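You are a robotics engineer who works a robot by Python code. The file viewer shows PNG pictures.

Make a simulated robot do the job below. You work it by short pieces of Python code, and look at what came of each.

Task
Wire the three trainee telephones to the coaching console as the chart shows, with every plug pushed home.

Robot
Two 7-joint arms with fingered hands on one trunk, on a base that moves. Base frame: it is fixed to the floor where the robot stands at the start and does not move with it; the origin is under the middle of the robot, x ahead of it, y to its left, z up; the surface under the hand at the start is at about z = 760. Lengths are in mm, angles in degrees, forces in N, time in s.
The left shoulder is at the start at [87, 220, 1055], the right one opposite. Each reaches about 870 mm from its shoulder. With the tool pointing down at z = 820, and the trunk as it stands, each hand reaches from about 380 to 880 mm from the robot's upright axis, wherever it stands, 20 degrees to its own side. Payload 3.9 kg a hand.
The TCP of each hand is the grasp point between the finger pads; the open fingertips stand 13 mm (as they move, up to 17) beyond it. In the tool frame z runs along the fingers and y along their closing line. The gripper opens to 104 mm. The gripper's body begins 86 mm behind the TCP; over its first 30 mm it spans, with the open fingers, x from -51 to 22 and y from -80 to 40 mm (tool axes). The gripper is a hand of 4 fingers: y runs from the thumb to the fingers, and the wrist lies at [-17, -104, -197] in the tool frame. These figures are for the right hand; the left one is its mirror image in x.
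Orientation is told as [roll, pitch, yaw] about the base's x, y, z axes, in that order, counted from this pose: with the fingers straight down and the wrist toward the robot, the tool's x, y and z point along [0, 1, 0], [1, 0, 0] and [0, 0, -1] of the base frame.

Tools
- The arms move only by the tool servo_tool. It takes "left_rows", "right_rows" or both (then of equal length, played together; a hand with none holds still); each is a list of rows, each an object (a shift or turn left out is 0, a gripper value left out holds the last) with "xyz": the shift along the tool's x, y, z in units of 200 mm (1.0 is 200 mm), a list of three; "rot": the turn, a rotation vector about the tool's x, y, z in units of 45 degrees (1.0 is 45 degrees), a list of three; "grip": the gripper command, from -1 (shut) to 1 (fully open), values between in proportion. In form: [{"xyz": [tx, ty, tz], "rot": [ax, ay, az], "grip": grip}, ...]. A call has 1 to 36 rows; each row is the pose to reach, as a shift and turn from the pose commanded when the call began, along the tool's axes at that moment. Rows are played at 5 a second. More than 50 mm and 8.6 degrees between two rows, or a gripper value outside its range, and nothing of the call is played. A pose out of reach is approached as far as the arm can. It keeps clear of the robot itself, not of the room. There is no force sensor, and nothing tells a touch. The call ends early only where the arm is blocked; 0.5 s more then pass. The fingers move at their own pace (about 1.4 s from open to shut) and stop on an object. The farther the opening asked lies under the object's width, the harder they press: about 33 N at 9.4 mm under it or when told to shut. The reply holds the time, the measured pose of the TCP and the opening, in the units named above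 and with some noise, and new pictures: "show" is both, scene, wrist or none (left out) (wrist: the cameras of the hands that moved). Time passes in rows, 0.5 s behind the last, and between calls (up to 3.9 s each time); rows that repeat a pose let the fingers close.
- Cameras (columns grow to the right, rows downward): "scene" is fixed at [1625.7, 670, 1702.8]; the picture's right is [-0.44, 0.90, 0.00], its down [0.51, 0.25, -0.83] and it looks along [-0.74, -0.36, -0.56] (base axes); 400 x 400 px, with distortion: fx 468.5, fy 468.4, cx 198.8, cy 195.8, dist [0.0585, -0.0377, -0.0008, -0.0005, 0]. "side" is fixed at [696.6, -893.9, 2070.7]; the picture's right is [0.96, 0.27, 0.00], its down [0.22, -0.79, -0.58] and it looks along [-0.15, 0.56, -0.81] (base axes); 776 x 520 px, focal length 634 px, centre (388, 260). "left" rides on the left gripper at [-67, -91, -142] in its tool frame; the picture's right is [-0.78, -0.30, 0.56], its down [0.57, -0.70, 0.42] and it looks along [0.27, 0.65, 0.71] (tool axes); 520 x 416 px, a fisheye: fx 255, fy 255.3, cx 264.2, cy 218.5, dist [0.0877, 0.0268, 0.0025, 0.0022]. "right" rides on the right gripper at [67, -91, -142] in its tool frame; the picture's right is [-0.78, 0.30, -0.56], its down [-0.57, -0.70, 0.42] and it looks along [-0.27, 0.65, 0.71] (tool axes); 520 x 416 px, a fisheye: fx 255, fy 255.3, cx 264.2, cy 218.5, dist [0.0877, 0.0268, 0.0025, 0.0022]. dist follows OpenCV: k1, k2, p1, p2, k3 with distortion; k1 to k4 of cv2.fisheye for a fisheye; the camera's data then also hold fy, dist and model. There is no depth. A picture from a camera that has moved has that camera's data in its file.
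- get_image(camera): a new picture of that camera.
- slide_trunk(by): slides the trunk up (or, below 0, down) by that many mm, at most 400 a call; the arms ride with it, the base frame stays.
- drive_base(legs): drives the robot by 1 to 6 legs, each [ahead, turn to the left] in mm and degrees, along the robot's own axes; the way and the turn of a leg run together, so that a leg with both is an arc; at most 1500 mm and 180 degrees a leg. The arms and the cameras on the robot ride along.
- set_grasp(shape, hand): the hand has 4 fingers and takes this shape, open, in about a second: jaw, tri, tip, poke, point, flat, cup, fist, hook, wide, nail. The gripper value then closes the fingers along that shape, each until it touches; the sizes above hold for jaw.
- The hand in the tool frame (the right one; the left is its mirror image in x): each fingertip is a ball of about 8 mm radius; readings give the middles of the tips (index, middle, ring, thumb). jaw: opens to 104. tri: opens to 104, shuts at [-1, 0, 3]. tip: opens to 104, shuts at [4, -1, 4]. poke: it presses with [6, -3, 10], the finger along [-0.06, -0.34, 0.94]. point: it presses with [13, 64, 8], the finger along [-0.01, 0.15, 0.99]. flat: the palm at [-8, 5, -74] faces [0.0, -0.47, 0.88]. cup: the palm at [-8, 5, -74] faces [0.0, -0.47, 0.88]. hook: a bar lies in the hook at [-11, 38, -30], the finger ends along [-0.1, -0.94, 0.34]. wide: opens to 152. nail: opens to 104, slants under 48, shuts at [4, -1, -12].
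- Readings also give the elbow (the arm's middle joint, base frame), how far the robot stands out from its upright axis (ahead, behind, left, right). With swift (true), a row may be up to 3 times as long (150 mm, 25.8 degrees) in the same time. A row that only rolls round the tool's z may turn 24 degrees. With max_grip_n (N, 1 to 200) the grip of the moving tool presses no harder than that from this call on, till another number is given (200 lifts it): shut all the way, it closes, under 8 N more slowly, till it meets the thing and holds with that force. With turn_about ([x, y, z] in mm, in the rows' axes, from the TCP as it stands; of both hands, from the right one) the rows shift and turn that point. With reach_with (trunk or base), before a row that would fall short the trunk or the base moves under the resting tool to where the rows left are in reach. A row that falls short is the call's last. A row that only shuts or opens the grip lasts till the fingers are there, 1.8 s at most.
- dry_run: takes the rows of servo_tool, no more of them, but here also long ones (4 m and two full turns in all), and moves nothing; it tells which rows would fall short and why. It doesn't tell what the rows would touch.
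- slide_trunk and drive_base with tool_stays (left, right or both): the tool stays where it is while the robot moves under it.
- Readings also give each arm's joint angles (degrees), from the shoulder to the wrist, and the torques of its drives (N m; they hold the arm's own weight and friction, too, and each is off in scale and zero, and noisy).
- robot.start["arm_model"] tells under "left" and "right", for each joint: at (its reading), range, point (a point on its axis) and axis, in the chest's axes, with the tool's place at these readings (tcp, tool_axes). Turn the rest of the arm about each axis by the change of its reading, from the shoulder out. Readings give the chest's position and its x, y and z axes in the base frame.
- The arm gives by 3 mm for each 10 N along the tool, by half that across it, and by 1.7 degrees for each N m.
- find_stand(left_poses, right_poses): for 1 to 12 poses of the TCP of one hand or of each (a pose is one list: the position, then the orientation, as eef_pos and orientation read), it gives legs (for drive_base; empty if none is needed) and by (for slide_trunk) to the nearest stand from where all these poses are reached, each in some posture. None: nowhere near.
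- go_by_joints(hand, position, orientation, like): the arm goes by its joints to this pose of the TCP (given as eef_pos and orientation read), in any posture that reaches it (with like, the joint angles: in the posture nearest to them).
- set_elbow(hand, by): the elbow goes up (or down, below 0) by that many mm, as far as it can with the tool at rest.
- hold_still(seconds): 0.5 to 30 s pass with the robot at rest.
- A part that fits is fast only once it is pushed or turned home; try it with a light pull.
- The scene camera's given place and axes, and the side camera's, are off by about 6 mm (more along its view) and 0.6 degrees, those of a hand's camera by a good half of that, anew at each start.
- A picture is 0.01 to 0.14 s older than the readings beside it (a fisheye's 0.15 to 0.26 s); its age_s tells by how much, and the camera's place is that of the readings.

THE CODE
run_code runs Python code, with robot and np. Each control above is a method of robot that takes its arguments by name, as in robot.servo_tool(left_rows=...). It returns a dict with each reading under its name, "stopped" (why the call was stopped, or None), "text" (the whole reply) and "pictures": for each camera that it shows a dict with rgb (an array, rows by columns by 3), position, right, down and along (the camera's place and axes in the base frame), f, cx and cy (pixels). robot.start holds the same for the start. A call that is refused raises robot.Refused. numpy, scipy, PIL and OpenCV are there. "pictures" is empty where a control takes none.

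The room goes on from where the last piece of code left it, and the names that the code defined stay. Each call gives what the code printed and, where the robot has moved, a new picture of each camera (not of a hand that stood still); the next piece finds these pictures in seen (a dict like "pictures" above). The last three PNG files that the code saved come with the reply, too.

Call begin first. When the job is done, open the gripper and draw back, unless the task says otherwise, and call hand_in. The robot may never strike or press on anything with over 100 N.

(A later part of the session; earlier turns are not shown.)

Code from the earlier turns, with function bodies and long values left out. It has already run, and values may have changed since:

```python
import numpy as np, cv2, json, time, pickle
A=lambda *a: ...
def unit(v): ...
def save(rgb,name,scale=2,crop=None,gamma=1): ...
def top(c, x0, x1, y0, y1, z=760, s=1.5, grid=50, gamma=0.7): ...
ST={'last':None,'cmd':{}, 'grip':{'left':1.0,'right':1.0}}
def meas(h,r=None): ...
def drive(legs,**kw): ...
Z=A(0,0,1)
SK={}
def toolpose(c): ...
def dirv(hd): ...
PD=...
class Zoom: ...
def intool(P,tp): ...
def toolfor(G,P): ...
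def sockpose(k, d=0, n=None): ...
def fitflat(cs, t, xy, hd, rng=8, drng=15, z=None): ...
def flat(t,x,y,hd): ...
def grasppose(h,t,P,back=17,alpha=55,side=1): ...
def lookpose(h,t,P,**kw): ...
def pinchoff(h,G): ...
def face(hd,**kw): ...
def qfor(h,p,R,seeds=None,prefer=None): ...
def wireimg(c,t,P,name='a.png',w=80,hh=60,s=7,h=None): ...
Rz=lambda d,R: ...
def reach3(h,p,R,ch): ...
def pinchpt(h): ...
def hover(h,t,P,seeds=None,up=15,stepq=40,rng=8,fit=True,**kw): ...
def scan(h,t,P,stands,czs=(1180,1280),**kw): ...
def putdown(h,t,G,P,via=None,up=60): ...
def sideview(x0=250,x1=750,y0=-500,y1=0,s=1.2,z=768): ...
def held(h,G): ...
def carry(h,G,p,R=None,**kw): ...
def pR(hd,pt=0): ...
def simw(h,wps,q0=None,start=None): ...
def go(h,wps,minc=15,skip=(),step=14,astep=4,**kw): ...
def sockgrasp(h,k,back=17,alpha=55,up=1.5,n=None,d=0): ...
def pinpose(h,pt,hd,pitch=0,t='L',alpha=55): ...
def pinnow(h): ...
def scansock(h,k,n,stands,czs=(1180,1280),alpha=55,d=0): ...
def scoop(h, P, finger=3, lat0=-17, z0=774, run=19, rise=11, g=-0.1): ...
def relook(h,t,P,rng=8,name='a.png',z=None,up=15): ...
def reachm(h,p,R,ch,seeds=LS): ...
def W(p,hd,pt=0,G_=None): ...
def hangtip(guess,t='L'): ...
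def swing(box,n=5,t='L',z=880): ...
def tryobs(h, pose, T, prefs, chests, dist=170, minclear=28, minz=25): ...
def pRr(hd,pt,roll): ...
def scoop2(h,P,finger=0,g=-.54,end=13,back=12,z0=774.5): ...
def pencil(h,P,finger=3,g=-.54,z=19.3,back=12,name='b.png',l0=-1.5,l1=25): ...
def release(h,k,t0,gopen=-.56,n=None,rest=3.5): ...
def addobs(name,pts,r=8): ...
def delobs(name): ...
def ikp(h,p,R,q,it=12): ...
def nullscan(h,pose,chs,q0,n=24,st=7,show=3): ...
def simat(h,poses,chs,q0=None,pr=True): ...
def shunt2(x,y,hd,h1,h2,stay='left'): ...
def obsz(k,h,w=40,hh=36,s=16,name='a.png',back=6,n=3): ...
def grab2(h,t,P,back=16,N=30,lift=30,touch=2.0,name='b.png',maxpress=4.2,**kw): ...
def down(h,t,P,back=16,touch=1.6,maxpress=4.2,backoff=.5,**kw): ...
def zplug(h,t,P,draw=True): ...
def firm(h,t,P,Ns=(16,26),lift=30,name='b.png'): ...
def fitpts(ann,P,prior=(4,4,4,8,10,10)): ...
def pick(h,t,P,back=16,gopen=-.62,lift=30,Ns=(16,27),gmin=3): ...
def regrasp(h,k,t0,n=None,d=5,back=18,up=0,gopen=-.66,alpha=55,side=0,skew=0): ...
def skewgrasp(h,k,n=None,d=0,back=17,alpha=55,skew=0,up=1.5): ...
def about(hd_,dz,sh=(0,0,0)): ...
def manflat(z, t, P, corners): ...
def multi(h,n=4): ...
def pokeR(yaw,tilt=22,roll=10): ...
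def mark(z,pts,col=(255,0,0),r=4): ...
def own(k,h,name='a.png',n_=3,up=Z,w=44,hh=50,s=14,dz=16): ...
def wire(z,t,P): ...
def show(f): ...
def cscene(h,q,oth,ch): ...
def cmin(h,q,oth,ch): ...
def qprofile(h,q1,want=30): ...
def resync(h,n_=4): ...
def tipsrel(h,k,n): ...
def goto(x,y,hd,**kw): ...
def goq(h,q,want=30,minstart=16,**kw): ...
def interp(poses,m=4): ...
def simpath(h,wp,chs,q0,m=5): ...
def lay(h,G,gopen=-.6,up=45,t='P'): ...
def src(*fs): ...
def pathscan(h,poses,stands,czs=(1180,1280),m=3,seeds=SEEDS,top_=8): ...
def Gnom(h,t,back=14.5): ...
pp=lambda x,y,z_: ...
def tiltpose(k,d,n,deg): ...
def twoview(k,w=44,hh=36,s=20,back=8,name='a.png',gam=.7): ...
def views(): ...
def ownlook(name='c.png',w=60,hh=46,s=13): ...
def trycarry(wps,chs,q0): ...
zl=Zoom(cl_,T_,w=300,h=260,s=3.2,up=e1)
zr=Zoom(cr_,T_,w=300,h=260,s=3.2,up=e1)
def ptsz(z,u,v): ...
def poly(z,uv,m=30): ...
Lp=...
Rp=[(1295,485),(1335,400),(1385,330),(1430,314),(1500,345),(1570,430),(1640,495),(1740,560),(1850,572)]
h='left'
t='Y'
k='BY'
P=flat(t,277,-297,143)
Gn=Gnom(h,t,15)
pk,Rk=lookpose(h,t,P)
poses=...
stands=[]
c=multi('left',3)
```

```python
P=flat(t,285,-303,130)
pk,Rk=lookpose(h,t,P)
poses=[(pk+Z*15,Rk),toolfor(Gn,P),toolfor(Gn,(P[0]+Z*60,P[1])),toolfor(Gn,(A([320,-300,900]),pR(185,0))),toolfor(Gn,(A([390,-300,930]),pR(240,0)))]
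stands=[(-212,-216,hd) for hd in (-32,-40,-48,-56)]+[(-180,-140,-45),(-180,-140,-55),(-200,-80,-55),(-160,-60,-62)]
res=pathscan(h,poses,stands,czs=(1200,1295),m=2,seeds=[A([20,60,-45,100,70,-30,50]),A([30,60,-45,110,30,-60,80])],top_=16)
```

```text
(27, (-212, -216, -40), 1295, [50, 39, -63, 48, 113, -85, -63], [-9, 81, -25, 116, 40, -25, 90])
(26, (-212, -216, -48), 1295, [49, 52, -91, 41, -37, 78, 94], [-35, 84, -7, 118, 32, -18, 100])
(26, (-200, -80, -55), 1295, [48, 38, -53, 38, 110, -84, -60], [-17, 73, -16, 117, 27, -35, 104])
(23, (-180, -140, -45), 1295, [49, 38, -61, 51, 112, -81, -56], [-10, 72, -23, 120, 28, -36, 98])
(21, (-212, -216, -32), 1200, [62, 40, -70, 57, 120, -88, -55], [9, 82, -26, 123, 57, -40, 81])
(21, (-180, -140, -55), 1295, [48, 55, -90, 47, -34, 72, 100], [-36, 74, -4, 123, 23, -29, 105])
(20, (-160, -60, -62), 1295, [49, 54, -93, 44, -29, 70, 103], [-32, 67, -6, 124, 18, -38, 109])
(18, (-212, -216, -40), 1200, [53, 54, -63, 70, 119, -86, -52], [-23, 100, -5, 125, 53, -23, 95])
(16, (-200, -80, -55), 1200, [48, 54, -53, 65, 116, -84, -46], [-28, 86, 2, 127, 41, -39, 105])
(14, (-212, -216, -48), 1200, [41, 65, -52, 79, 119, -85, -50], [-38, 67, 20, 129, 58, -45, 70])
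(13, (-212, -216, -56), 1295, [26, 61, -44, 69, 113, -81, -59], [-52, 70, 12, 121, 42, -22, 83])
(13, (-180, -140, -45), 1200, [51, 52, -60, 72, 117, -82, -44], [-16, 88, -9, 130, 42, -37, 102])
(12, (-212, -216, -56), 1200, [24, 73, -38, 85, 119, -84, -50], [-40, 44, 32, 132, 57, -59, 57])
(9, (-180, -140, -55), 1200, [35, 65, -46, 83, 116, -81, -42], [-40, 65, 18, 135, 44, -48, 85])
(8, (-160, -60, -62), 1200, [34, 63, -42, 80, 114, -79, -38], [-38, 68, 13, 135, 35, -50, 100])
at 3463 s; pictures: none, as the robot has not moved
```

```python
face(-41)
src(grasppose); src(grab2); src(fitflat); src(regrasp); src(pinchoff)
goq(h,qfor(h,pk+Z*110,Rk,seeds=[A([50,45,-60,60,115,-85,-55])]))
go(h,[(pk+Z*14,Rk)],grip=-.62)
c=multi(h,3); z=Zoom(c,P[0]-P[1][:,0]*10,w=100,h=80,s=9.5)
save(np.hstack([z.im,wire(z,t,P)]),'c.png',scale=1,gamma=.65)
print([z.px(P[0]+P[1]@A([a_,0,0])).round() for a_ in (14,0,-25.5)])
```

```text
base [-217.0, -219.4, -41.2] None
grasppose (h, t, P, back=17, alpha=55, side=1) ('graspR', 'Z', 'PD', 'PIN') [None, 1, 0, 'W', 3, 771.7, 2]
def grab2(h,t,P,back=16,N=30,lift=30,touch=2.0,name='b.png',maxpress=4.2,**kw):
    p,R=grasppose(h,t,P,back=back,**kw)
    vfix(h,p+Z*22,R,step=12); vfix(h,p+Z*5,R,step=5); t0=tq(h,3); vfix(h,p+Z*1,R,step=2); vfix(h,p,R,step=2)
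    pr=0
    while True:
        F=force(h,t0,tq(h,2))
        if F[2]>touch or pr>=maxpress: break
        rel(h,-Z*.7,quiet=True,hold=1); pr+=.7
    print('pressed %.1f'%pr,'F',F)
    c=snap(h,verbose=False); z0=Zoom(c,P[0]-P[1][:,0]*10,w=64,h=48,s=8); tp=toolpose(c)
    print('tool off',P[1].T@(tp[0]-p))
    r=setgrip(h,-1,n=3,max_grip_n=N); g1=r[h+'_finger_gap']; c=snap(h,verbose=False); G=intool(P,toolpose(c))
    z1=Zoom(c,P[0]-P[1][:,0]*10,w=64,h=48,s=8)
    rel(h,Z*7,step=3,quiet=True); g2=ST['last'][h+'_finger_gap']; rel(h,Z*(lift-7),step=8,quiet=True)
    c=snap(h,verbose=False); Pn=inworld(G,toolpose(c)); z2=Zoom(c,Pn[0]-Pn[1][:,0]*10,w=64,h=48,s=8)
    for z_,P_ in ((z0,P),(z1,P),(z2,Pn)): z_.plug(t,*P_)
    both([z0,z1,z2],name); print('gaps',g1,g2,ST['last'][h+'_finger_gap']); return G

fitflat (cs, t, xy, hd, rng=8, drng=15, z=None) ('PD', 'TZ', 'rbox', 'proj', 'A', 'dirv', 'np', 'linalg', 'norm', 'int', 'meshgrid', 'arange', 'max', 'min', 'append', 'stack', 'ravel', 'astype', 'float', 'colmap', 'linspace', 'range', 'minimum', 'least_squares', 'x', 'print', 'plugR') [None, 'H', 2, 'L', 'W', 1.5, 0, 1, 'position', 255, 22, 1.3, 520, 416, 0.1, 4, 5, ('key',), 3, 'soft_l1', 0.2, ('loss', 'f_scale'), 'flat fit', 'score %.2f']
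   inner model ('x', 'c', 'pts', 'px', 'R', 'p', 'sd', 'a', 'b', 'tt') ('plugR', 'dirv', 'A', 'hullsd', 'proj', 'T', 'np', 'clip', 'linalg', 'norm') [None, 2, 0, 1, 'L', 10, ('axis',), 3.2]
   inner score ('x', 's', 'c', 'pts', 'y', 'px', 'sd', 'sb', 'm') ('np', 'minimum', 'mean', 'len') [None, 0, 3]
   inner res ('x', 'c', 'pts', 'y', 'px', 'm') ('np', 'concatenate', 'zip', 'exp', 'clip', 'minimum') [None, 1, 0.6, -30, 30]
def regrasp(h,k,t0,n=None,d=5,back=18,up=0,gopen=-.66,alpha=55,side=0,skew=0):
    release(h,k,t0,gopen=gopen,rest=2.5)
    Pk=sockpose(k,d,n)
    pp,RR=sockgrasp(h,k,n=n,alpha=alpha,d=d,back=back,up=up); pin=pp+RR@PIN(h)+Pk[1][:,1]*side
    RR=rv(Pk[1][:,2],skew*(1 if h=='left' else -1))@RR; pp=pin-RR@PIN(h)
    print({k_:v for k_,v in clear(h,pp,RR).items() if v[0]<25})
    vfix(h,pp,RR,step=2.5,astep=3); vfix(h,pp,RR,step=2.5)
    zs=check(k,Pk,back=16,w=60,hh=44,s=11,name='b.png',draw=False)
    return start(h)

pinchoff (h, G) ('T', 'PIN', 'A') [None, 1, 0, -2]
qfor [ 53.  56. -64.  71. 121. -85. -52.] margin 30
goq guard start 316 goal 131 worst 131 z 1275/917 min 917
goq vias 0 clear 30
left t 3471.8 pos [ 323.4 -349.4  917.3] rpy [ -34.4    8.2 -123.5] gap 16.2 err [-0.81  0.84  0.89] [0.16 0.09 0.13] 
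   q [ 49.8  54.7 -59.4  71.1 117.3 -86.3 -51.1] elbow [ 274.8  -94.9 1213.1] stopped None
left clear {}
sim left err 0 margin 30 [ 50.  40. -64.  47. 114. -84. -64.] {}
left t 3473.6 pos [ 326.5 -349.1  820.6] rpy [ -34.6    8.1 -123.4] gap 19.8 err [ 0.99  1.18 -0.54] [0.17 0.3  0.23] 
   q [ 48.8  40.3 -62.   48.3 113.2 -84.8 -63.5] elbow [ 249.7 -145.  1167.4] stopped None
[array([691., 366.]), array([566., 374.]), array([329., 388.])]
at 3474 s; pictures: scene, right, left, side, c.png
```

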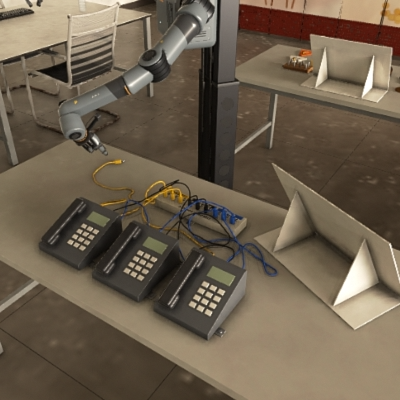

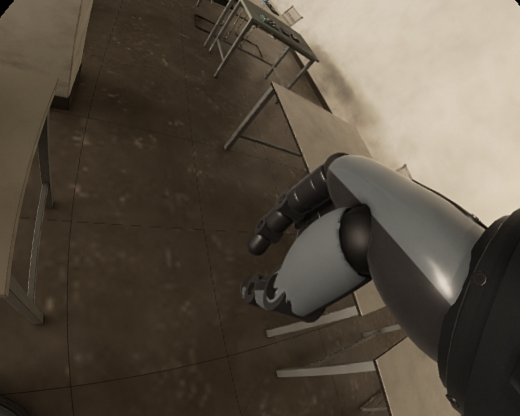

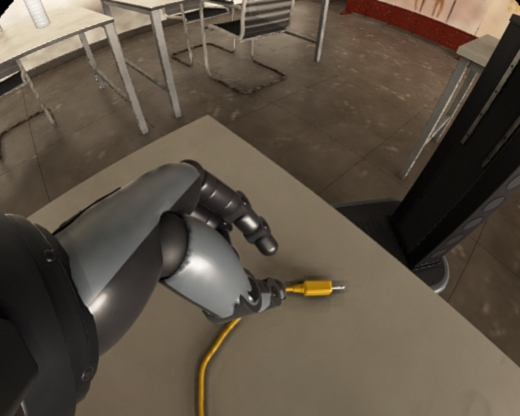

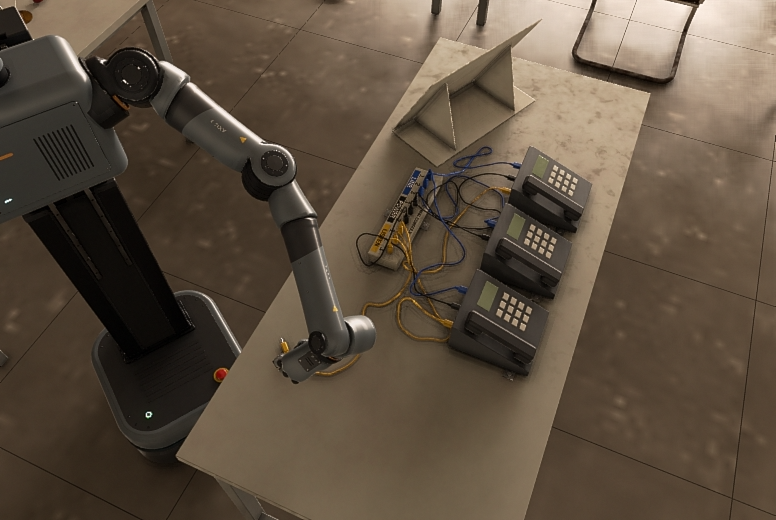

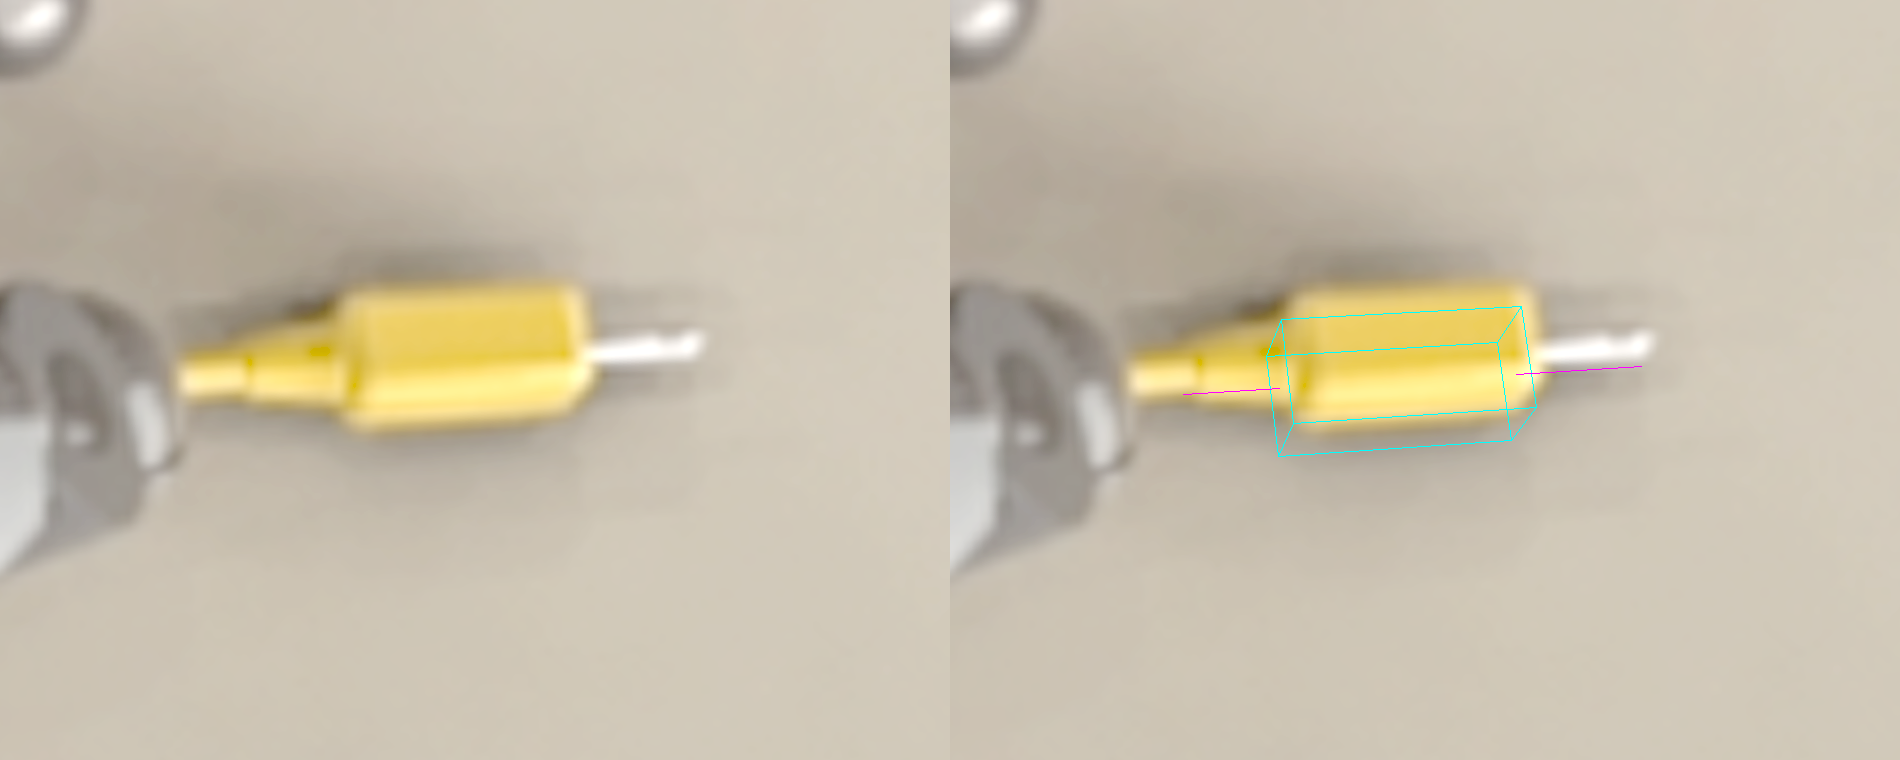

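```python
P=manflat(z,t,P,[(580,284),(342,294),(354,398),(593,384)])
save(wire(z,t,P),'c.png',scale=1,gamma=.65)
G=pick(h,t,P,back=15,gopen=-.62,Ns=(16,25),gmin=3.5)
```

```text
manflat [ 282.27 -303.56  129.67] [ 0.1  0.3 -0.   0.4 -0.2 -0.4  0.1 -0.4]
vfix d [-29.53  30.16 -27.52] [-0.02 -0.11 -0.7 ]
vfix d [ -0.91   0.64 -16.18] [0.08 0.1  0.28]
mean corr [0.75 0.31 0.01]
pressed 1.1 F [-0.03  0.28  2.73]
soft gap 9.5 [0.42 0.34 1.49]
gaps [7.6, 9.1, 9.1, 8.2] [[-8.2, 9.4, 3.7], [0.7, -12.5, 2.1]]
at 3496 s; pictures: scene, left, side, c.png, a.png, b.png
```

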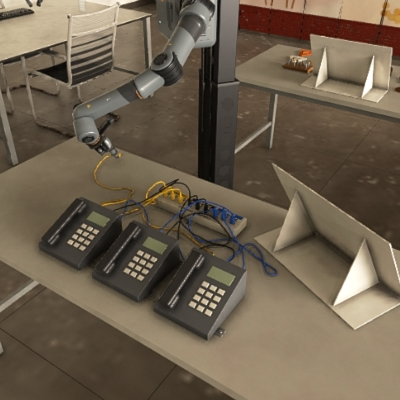

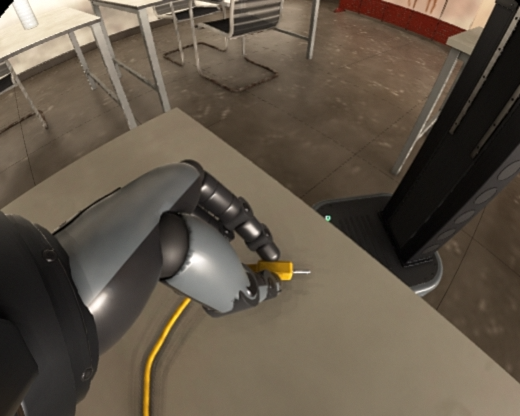

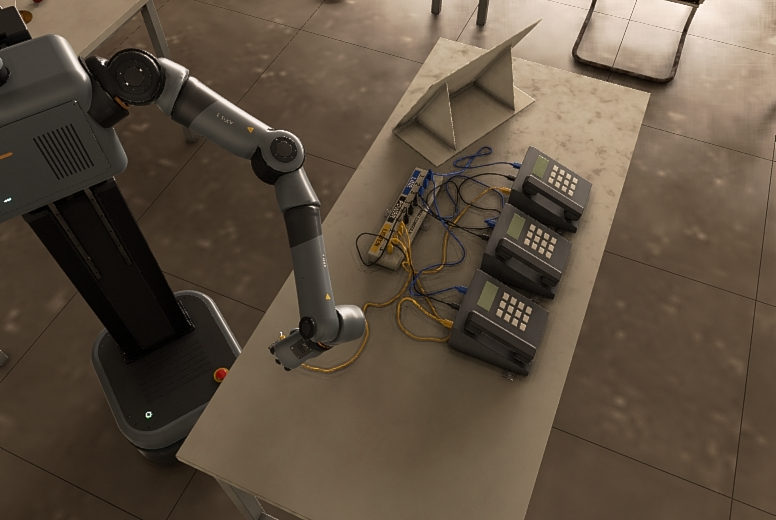

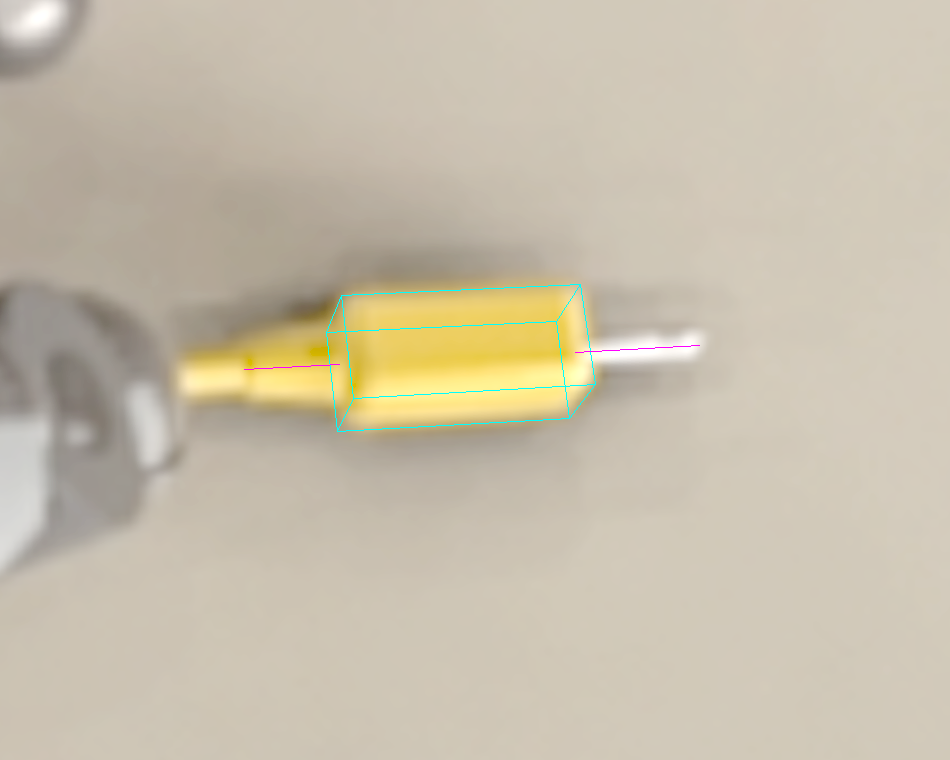

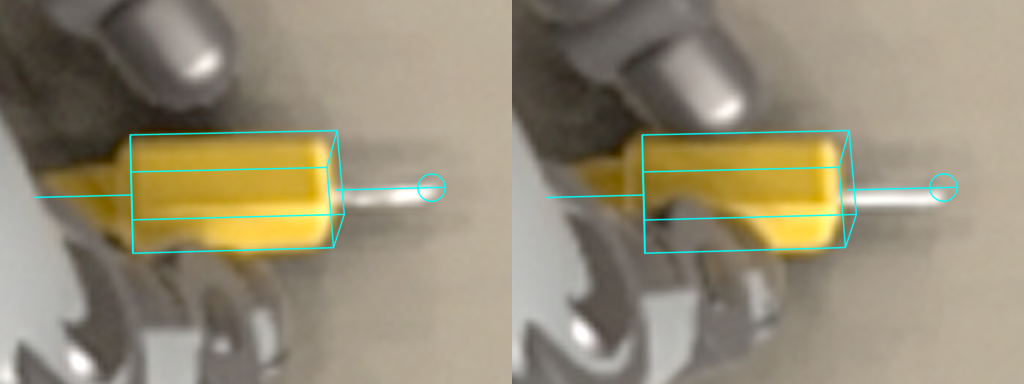

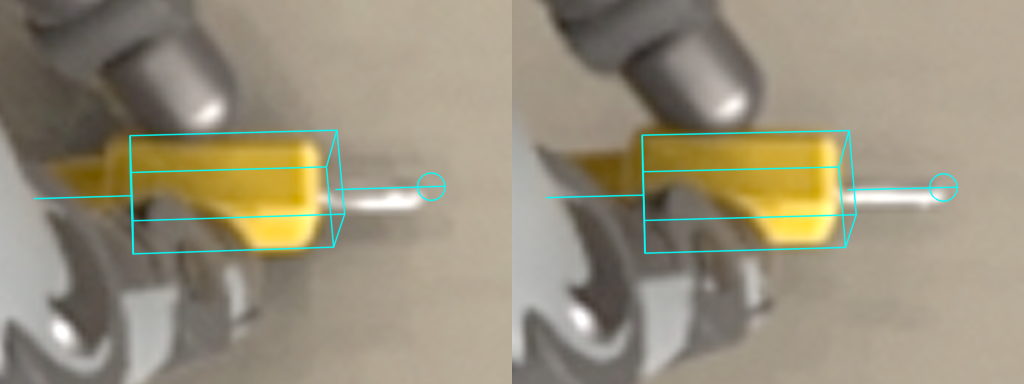

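```python
wps=[W((290,-305,850),135,0),W((335,-320,900),185,0),W((430,-345,930),240,0),W((500,-330,950),290,5)]
for i in range(2,5):
    q,me,mm,worst=simw(h,wps[:i]); print(i,int(me),int(mm),np.round(q),{k_:v for k_,v in worst.items() if v[0]<45})
go(h,wps[:3],step=10,astep=3)
c,Pn,zw=ownlook(); views()
```

```text
2 0 36 [ 25.  76. -46.  94. 119. -47. -16.] {}
3 0 36 [ 12.  82. -45. 108.  42. -22.  94.] {}
4 0 34 [  1.  53. -22. 107.   7. -65. 132.] {}
sim left err 0 margin 36 [ 12.  82. -45. 108.  42. -22.  94.] {}
left t 3505.3 pos [ 440.4 -325.6  934.5] rpy [-34.1   8.  -14. ] gap 9.0 err [ 0.41 -0.23  1.62] [ 0.03 -0.07 -0.06] 
   q [ 19.8  85.9 -56.3 107.2  36.5 -18.  103.5] elbow [ 223.4   73.7 1267.2] stopped None
gap 9.0
at 3506 s; pictures: scene, left, side, c.png, a.png, b.png
```

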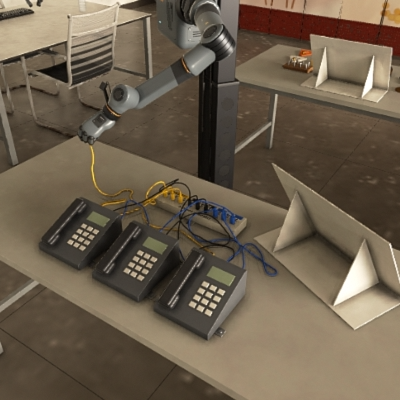

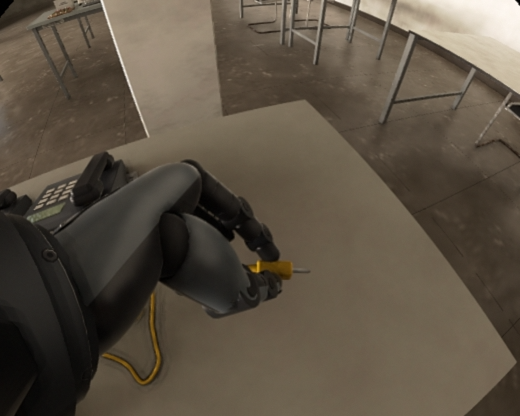

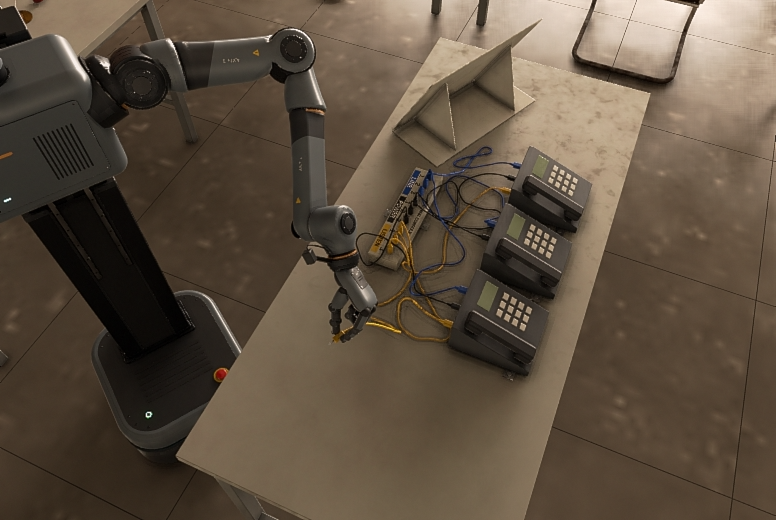

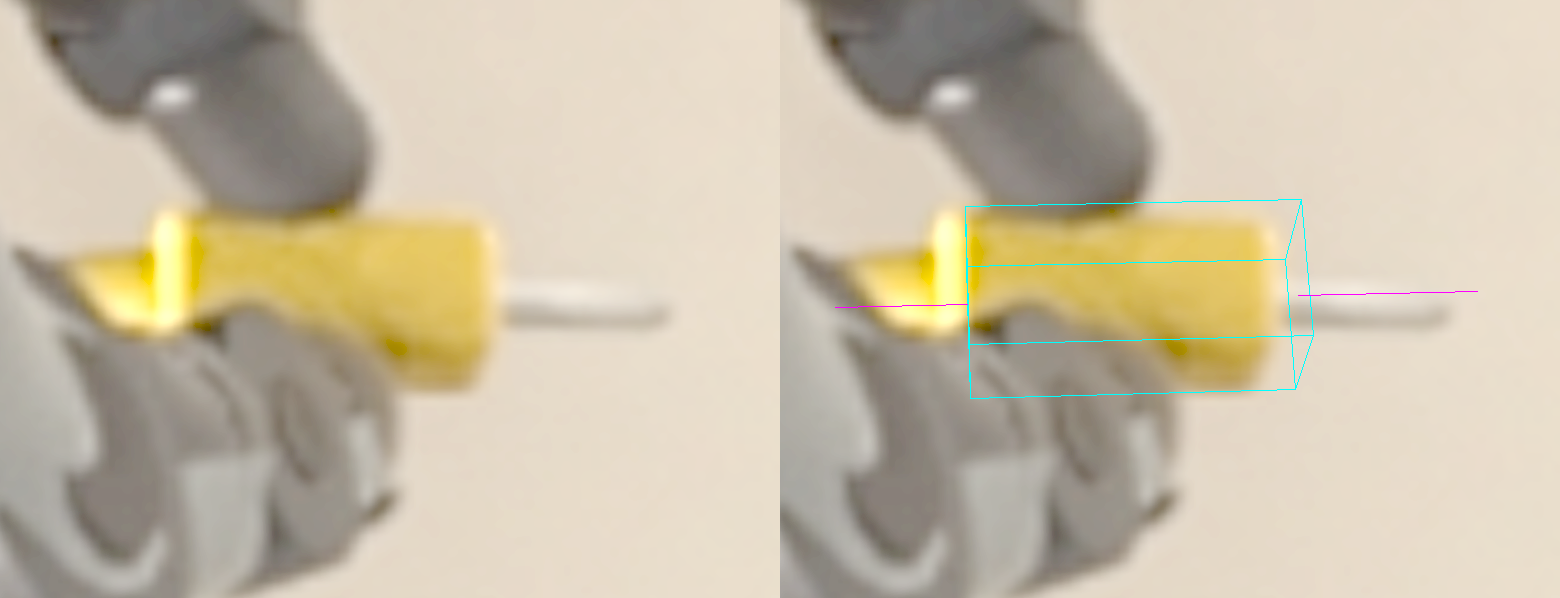

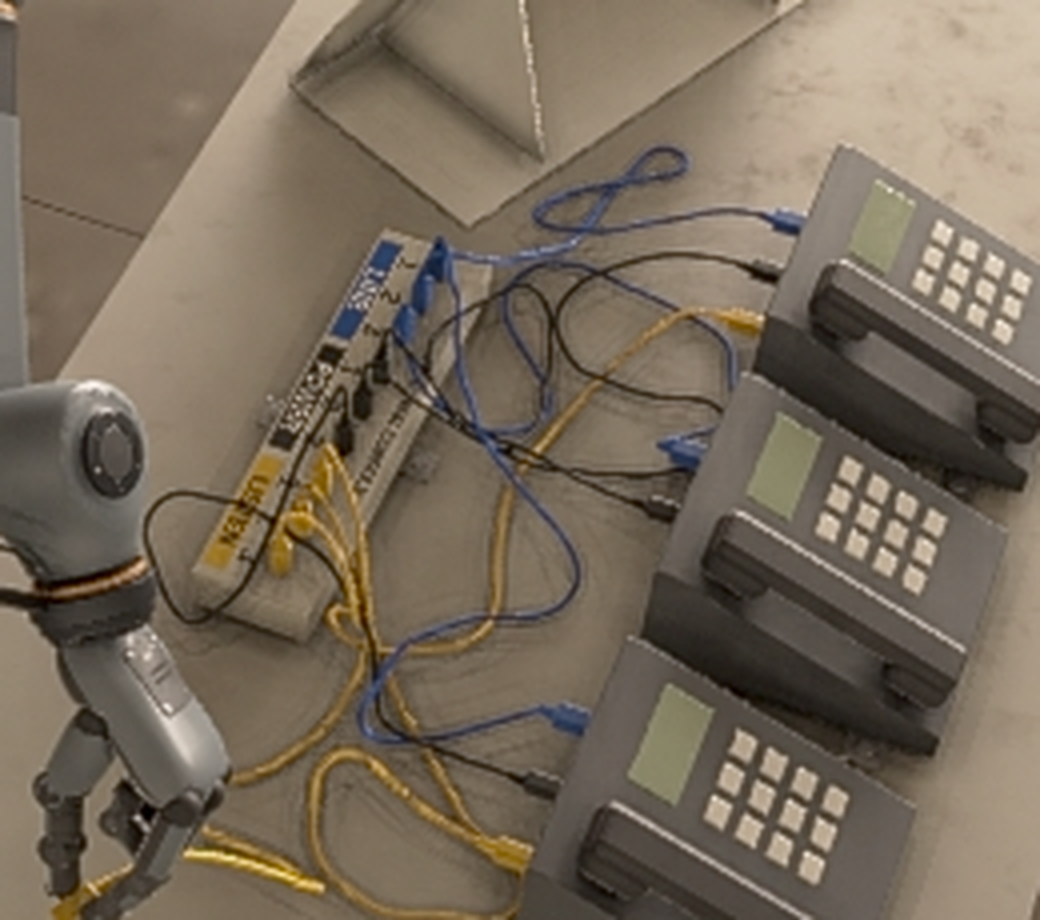

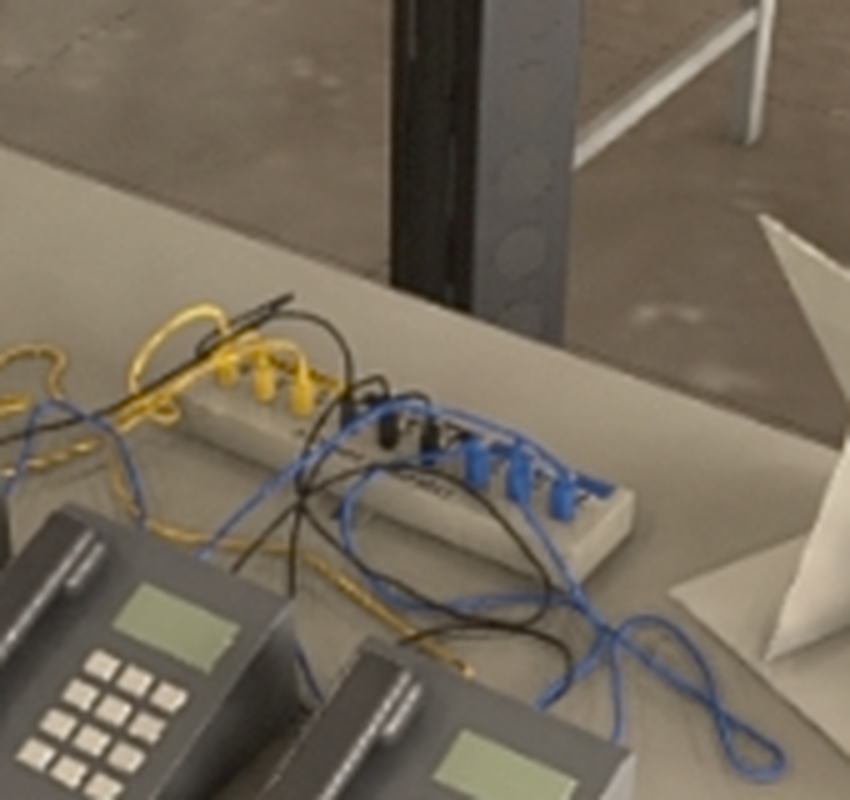

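```python
go(h,[W((500,-320,950),285,5),W((520,-220,975),312,8)],step=10,astep=3)
face(-8,tool_stays='left')
print(ST['last']['left_joint angles'],ST['last']['left_finger_gap'],meas(h)[0])
views()
```

```text
sim left err 0 margin 32 [ -9.  44.  -7. 112.  -1. -76. 138.] {}
left t 3511.5 pos [ 507.  -203.5  976.8] rpy [-42.   10.1  56.5] gap 8.2 err [2.7  0.79 2.  ] [ 0.06 -0.09 -0.3 ] 
   q [ -8.4  64.4 -17.  113.9   8.7 -73.2 154.5] elbow [ 156.3  102.2 1162.6] stopped None
base [-211.8, -218.1, -7.4] None
[38.2, 29.1, -50.2, 85.7, 3.6, -73.1, 139.7] 8.1 [ 505.5 -197.8  976.1]
at 3517 s; pictures: scene, right, left, side, a.png, b.png
```

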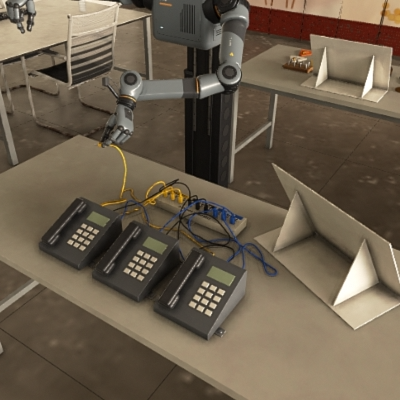

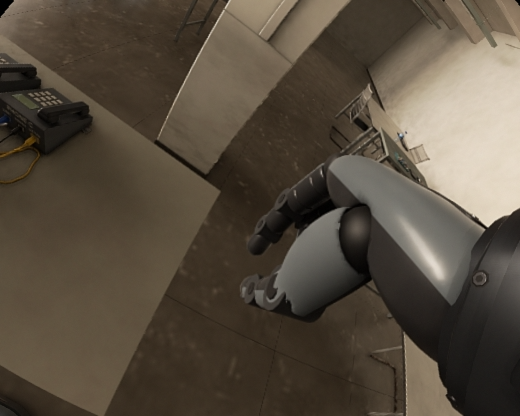

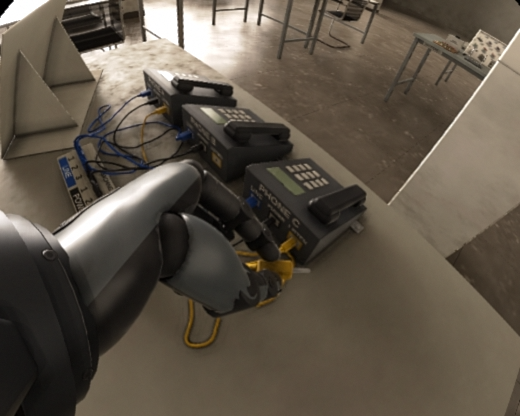

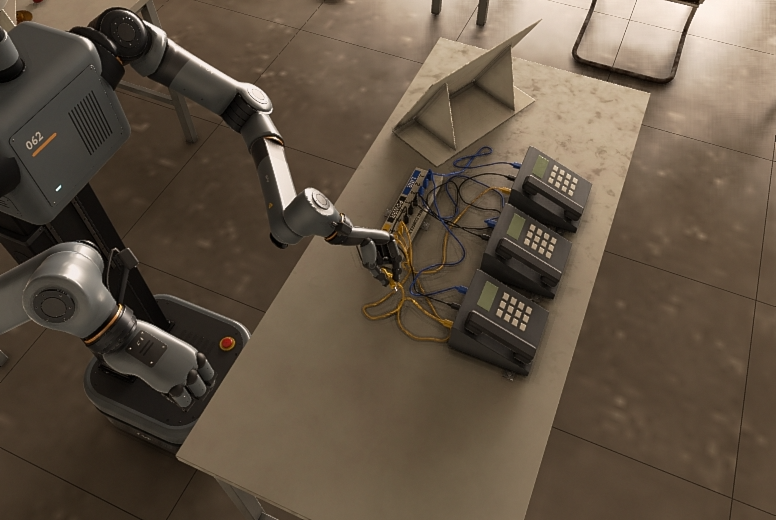

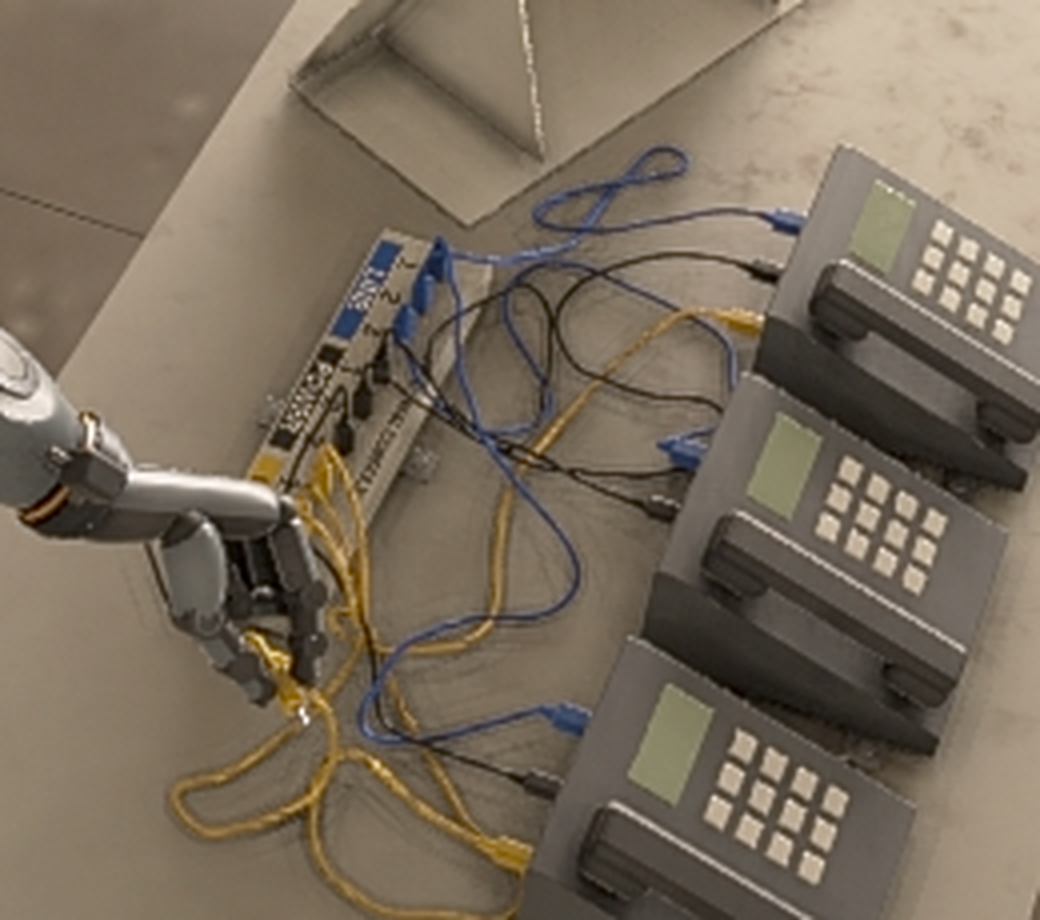

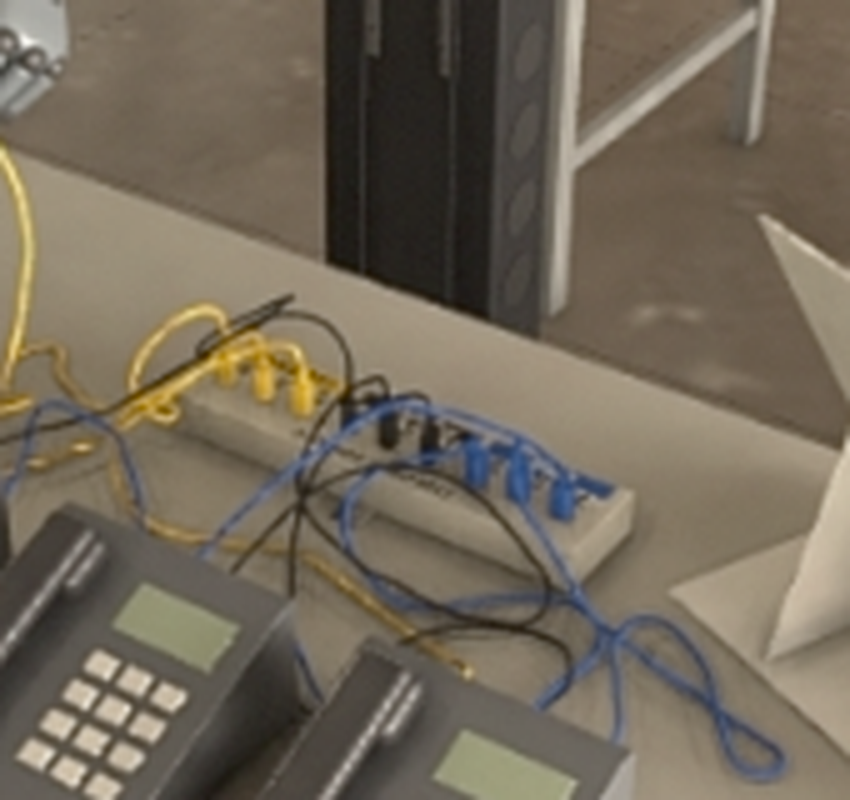

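```python
go(h,[W((570,-100,985),335,10)],step=10,astep=3)
drive([[212,0]],tool_stays='left')
face(-3,tool_stays='left')
print(ST['last']['left_joint angles'],ST['last']['left_finger_gap'],meas(h)[0],ST['last']['chest position'])
views(); c,Pn,zw=ownlook()
```

```text
sim left err 0 margin 29 [ 36.  21. -33.  74.  -9. -79. 143.] {}
left t 3519.8 pos [550.6 -93.9 982.3] rpy [-43.9  10.5  79.4] gap 8.4 err [ 1.17 -2.22 -1.72] [ 0.2  -0.02 -0.06] 
   q [ 39.6  28.6 -44.   75.8   0.5 -79.5 150.3] elbow [ 110.1   62.1 1114.5] stopped None
base [-4.7, -244.5, -7.7] None
base [-1.5, -244.2, -2.8] None
[14.8, 38.7, -48.7, 118.9, -11.5, -96.0, 155.2] 8.4 [550.1 -93.2 982.7] [-2.4, -244.9, 1300.1]
gap 8.4
at 3527 s; pictures: scene, right, left, side, a.png, b.png, c.png
```

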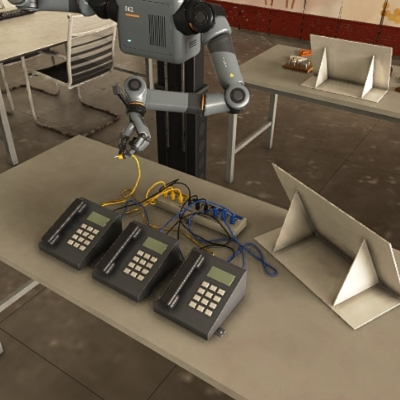

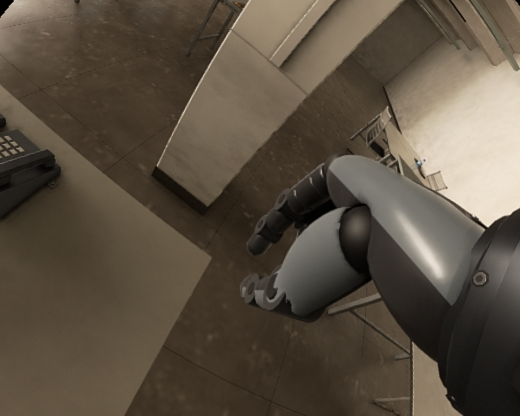

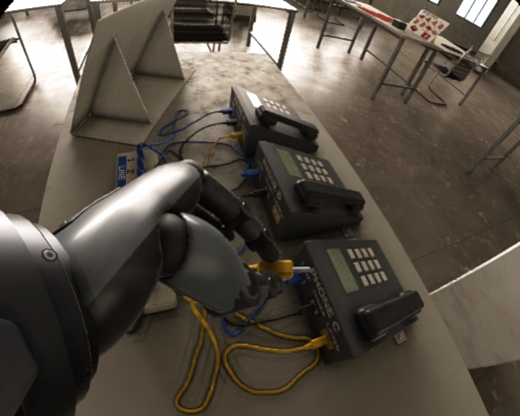

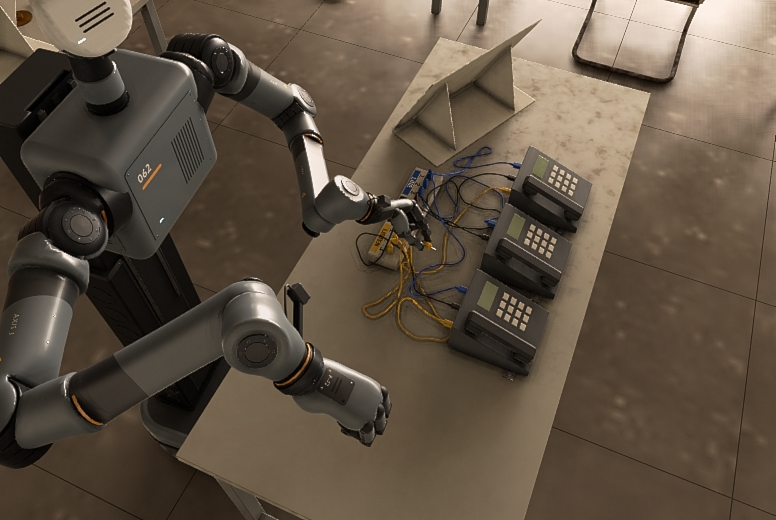

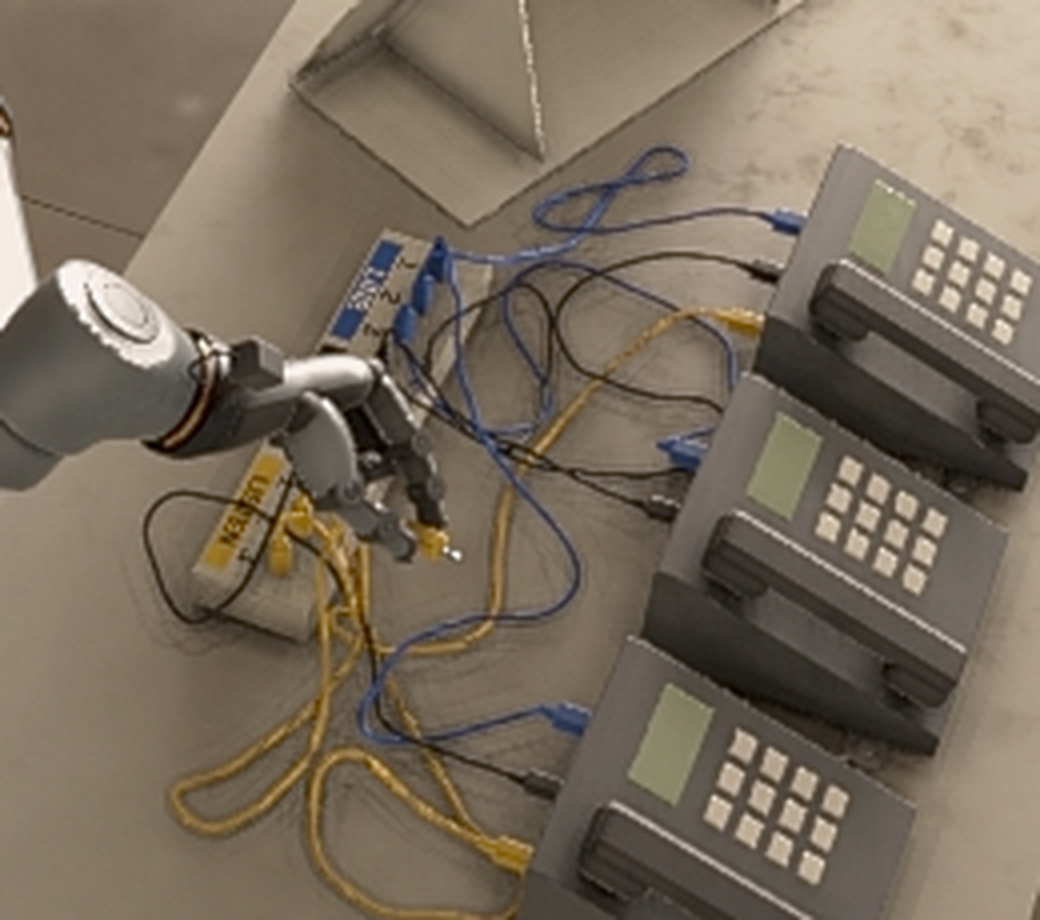

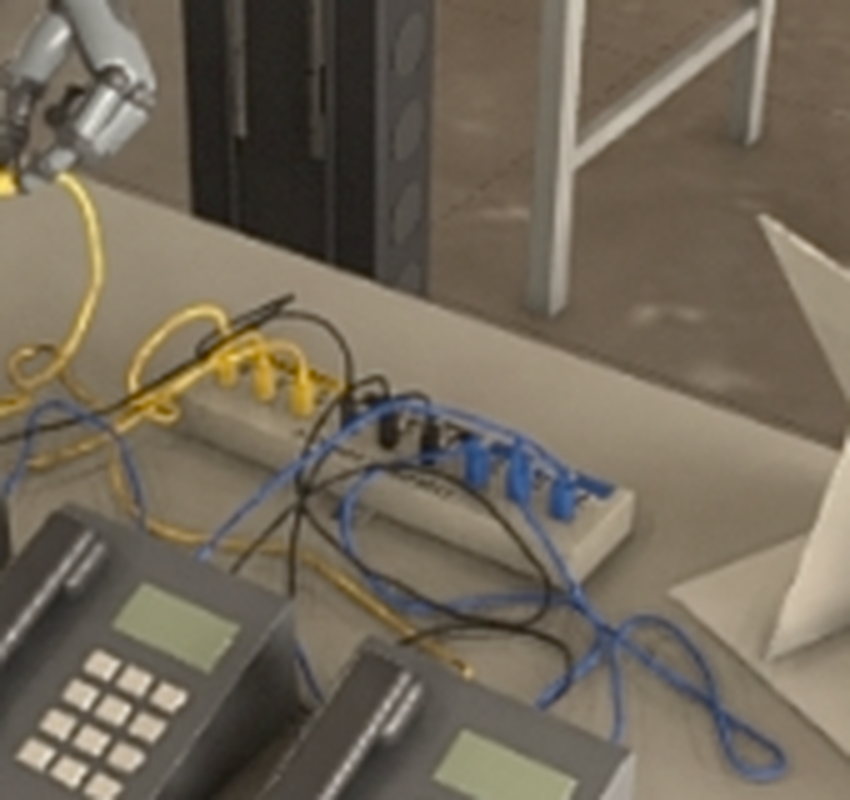

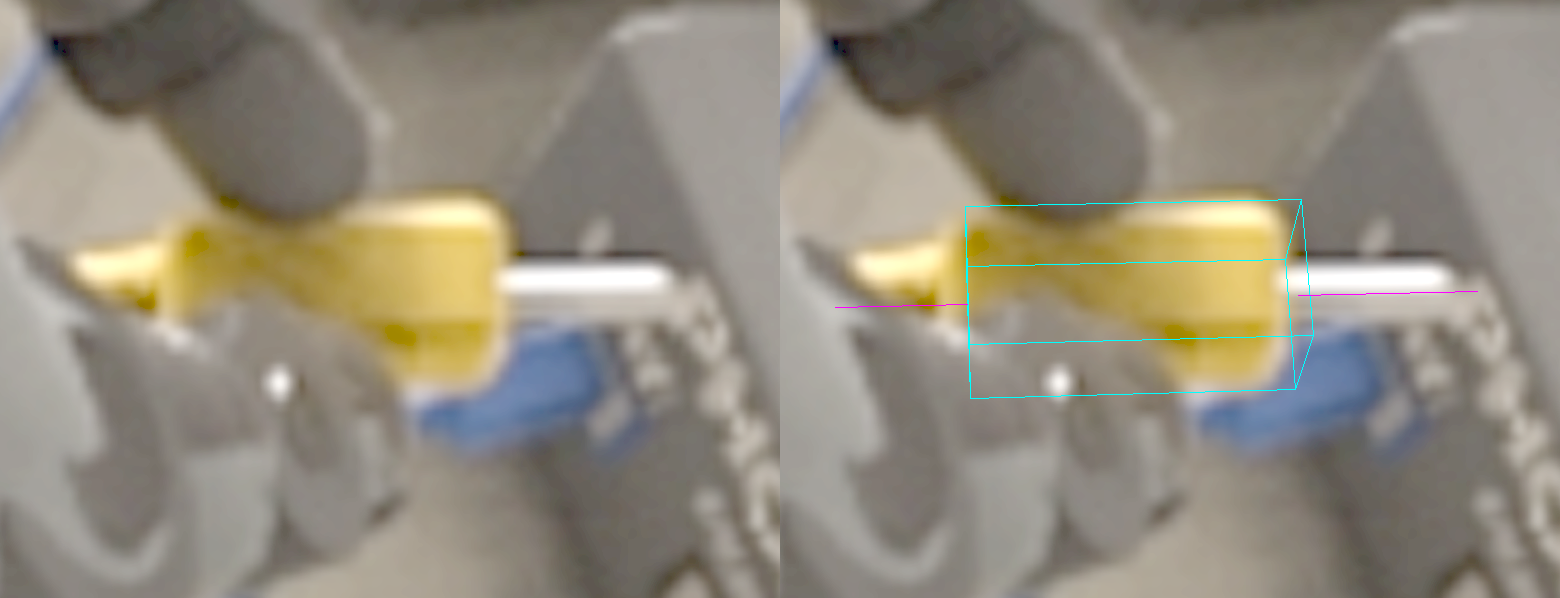

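```python
P2=fitpts([(zw,(14,0,0),676,291),(zw,(0,0,0),500,292),(zw,(-25.5,0,0),165,297)],Pn,prior=(3,3,.5,2,2,12)); G=intool(P2,toolpose(c))
print(SK[k])
wps=[W((620,0,970),348,8),toolfor(G,(sockpose(k,36)[0]+Z*110,sockpose(k)[1])),toolfor(G,(sockpose(k,34)[0]+Z*50,sockpose(k)[1])),toolfor(G,sockpose(k,32)),toolfor(G,sockpose(k,0))]
for i in range(2,6):
    q,me,mm,worst=simw(h,wps[:i]); print(i,int(me),int(mm),np.round(q),{k_:v for k_,v in worst.items() if v[0]<35})
go(h,wps[:2],step=10,astep=3)
views()
```

```text
fit dx [-1.57  0.25  0.01  0.    0.07 -0.74] res mm [ 0.1 -0.  -0.2  0.1  0.1 -0. ]
[684.34  47.09 800.2 ]
2 0 20 [ 14.  13. -15.  87. -25. -86. 133.] {}
3 0 20 [ 13.  11. -16.  77. -27. -78. 138.] {'plugKY1': (24, 'hand13'), 'plugKP3': (24, 'hand13'), 'plugKP2': (24, 'hand13')}
4 0 20 [ 15.  10. -16.  66. -29. -70. 143.] {'plugKY2': (12, 'hand15'), 'plugKY1': (12, 'hand15'), 'plugKY3': (12, 'hand15'), 'arch': (28, 'hand15'), 'plugKP3': (14, 'hand14'), 'plugKP2': (18, 'hand14'), 'plugBP': (6, 'hand1'), 'cordB3': (24, 'hand13'), 'cordB2': (1, 'hand11')}
5 0 20 [ 22.   9. -16.  56. -29. -68. 144.] {'phoneB': (5, 'hand5'), 'hsB': (26, 'hand6'), 'phoneC': (32, 'hand7'), 'plugKY2': (12, 'hand15'), 'plugKY1': (12, 'hand15'), 'plugKY3': (12, 'hand15'), 'arch': (28, 'hand15'), 'plugKP3': (14, 'hand14'), 'plugKP2': (18, 'hand14'), 'plugBP': (6, 'hand1'), 'cordB3': (24, 'hand13'), 'cordB2': (1, 'hand11')}
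sim left err 0 margin 21 [ 14.  13. -15.  87. -25. -86. 133.] {}
left t 3531.7 pos [626.6  53.7 913.6] rpy [-34.3   8.2  98.7] gap 7.2 err [-1.65  0.42  0.55] [-0.1  -0.1  -0.07] 
   q [ 18.6  32.7 -33.2  90.7  -4.8 -91.  148.9] elbow [ 208.1  104.6 1071.8] stopped None
at 3532 s; pictures: scene, left, side, a.png, b.png
```

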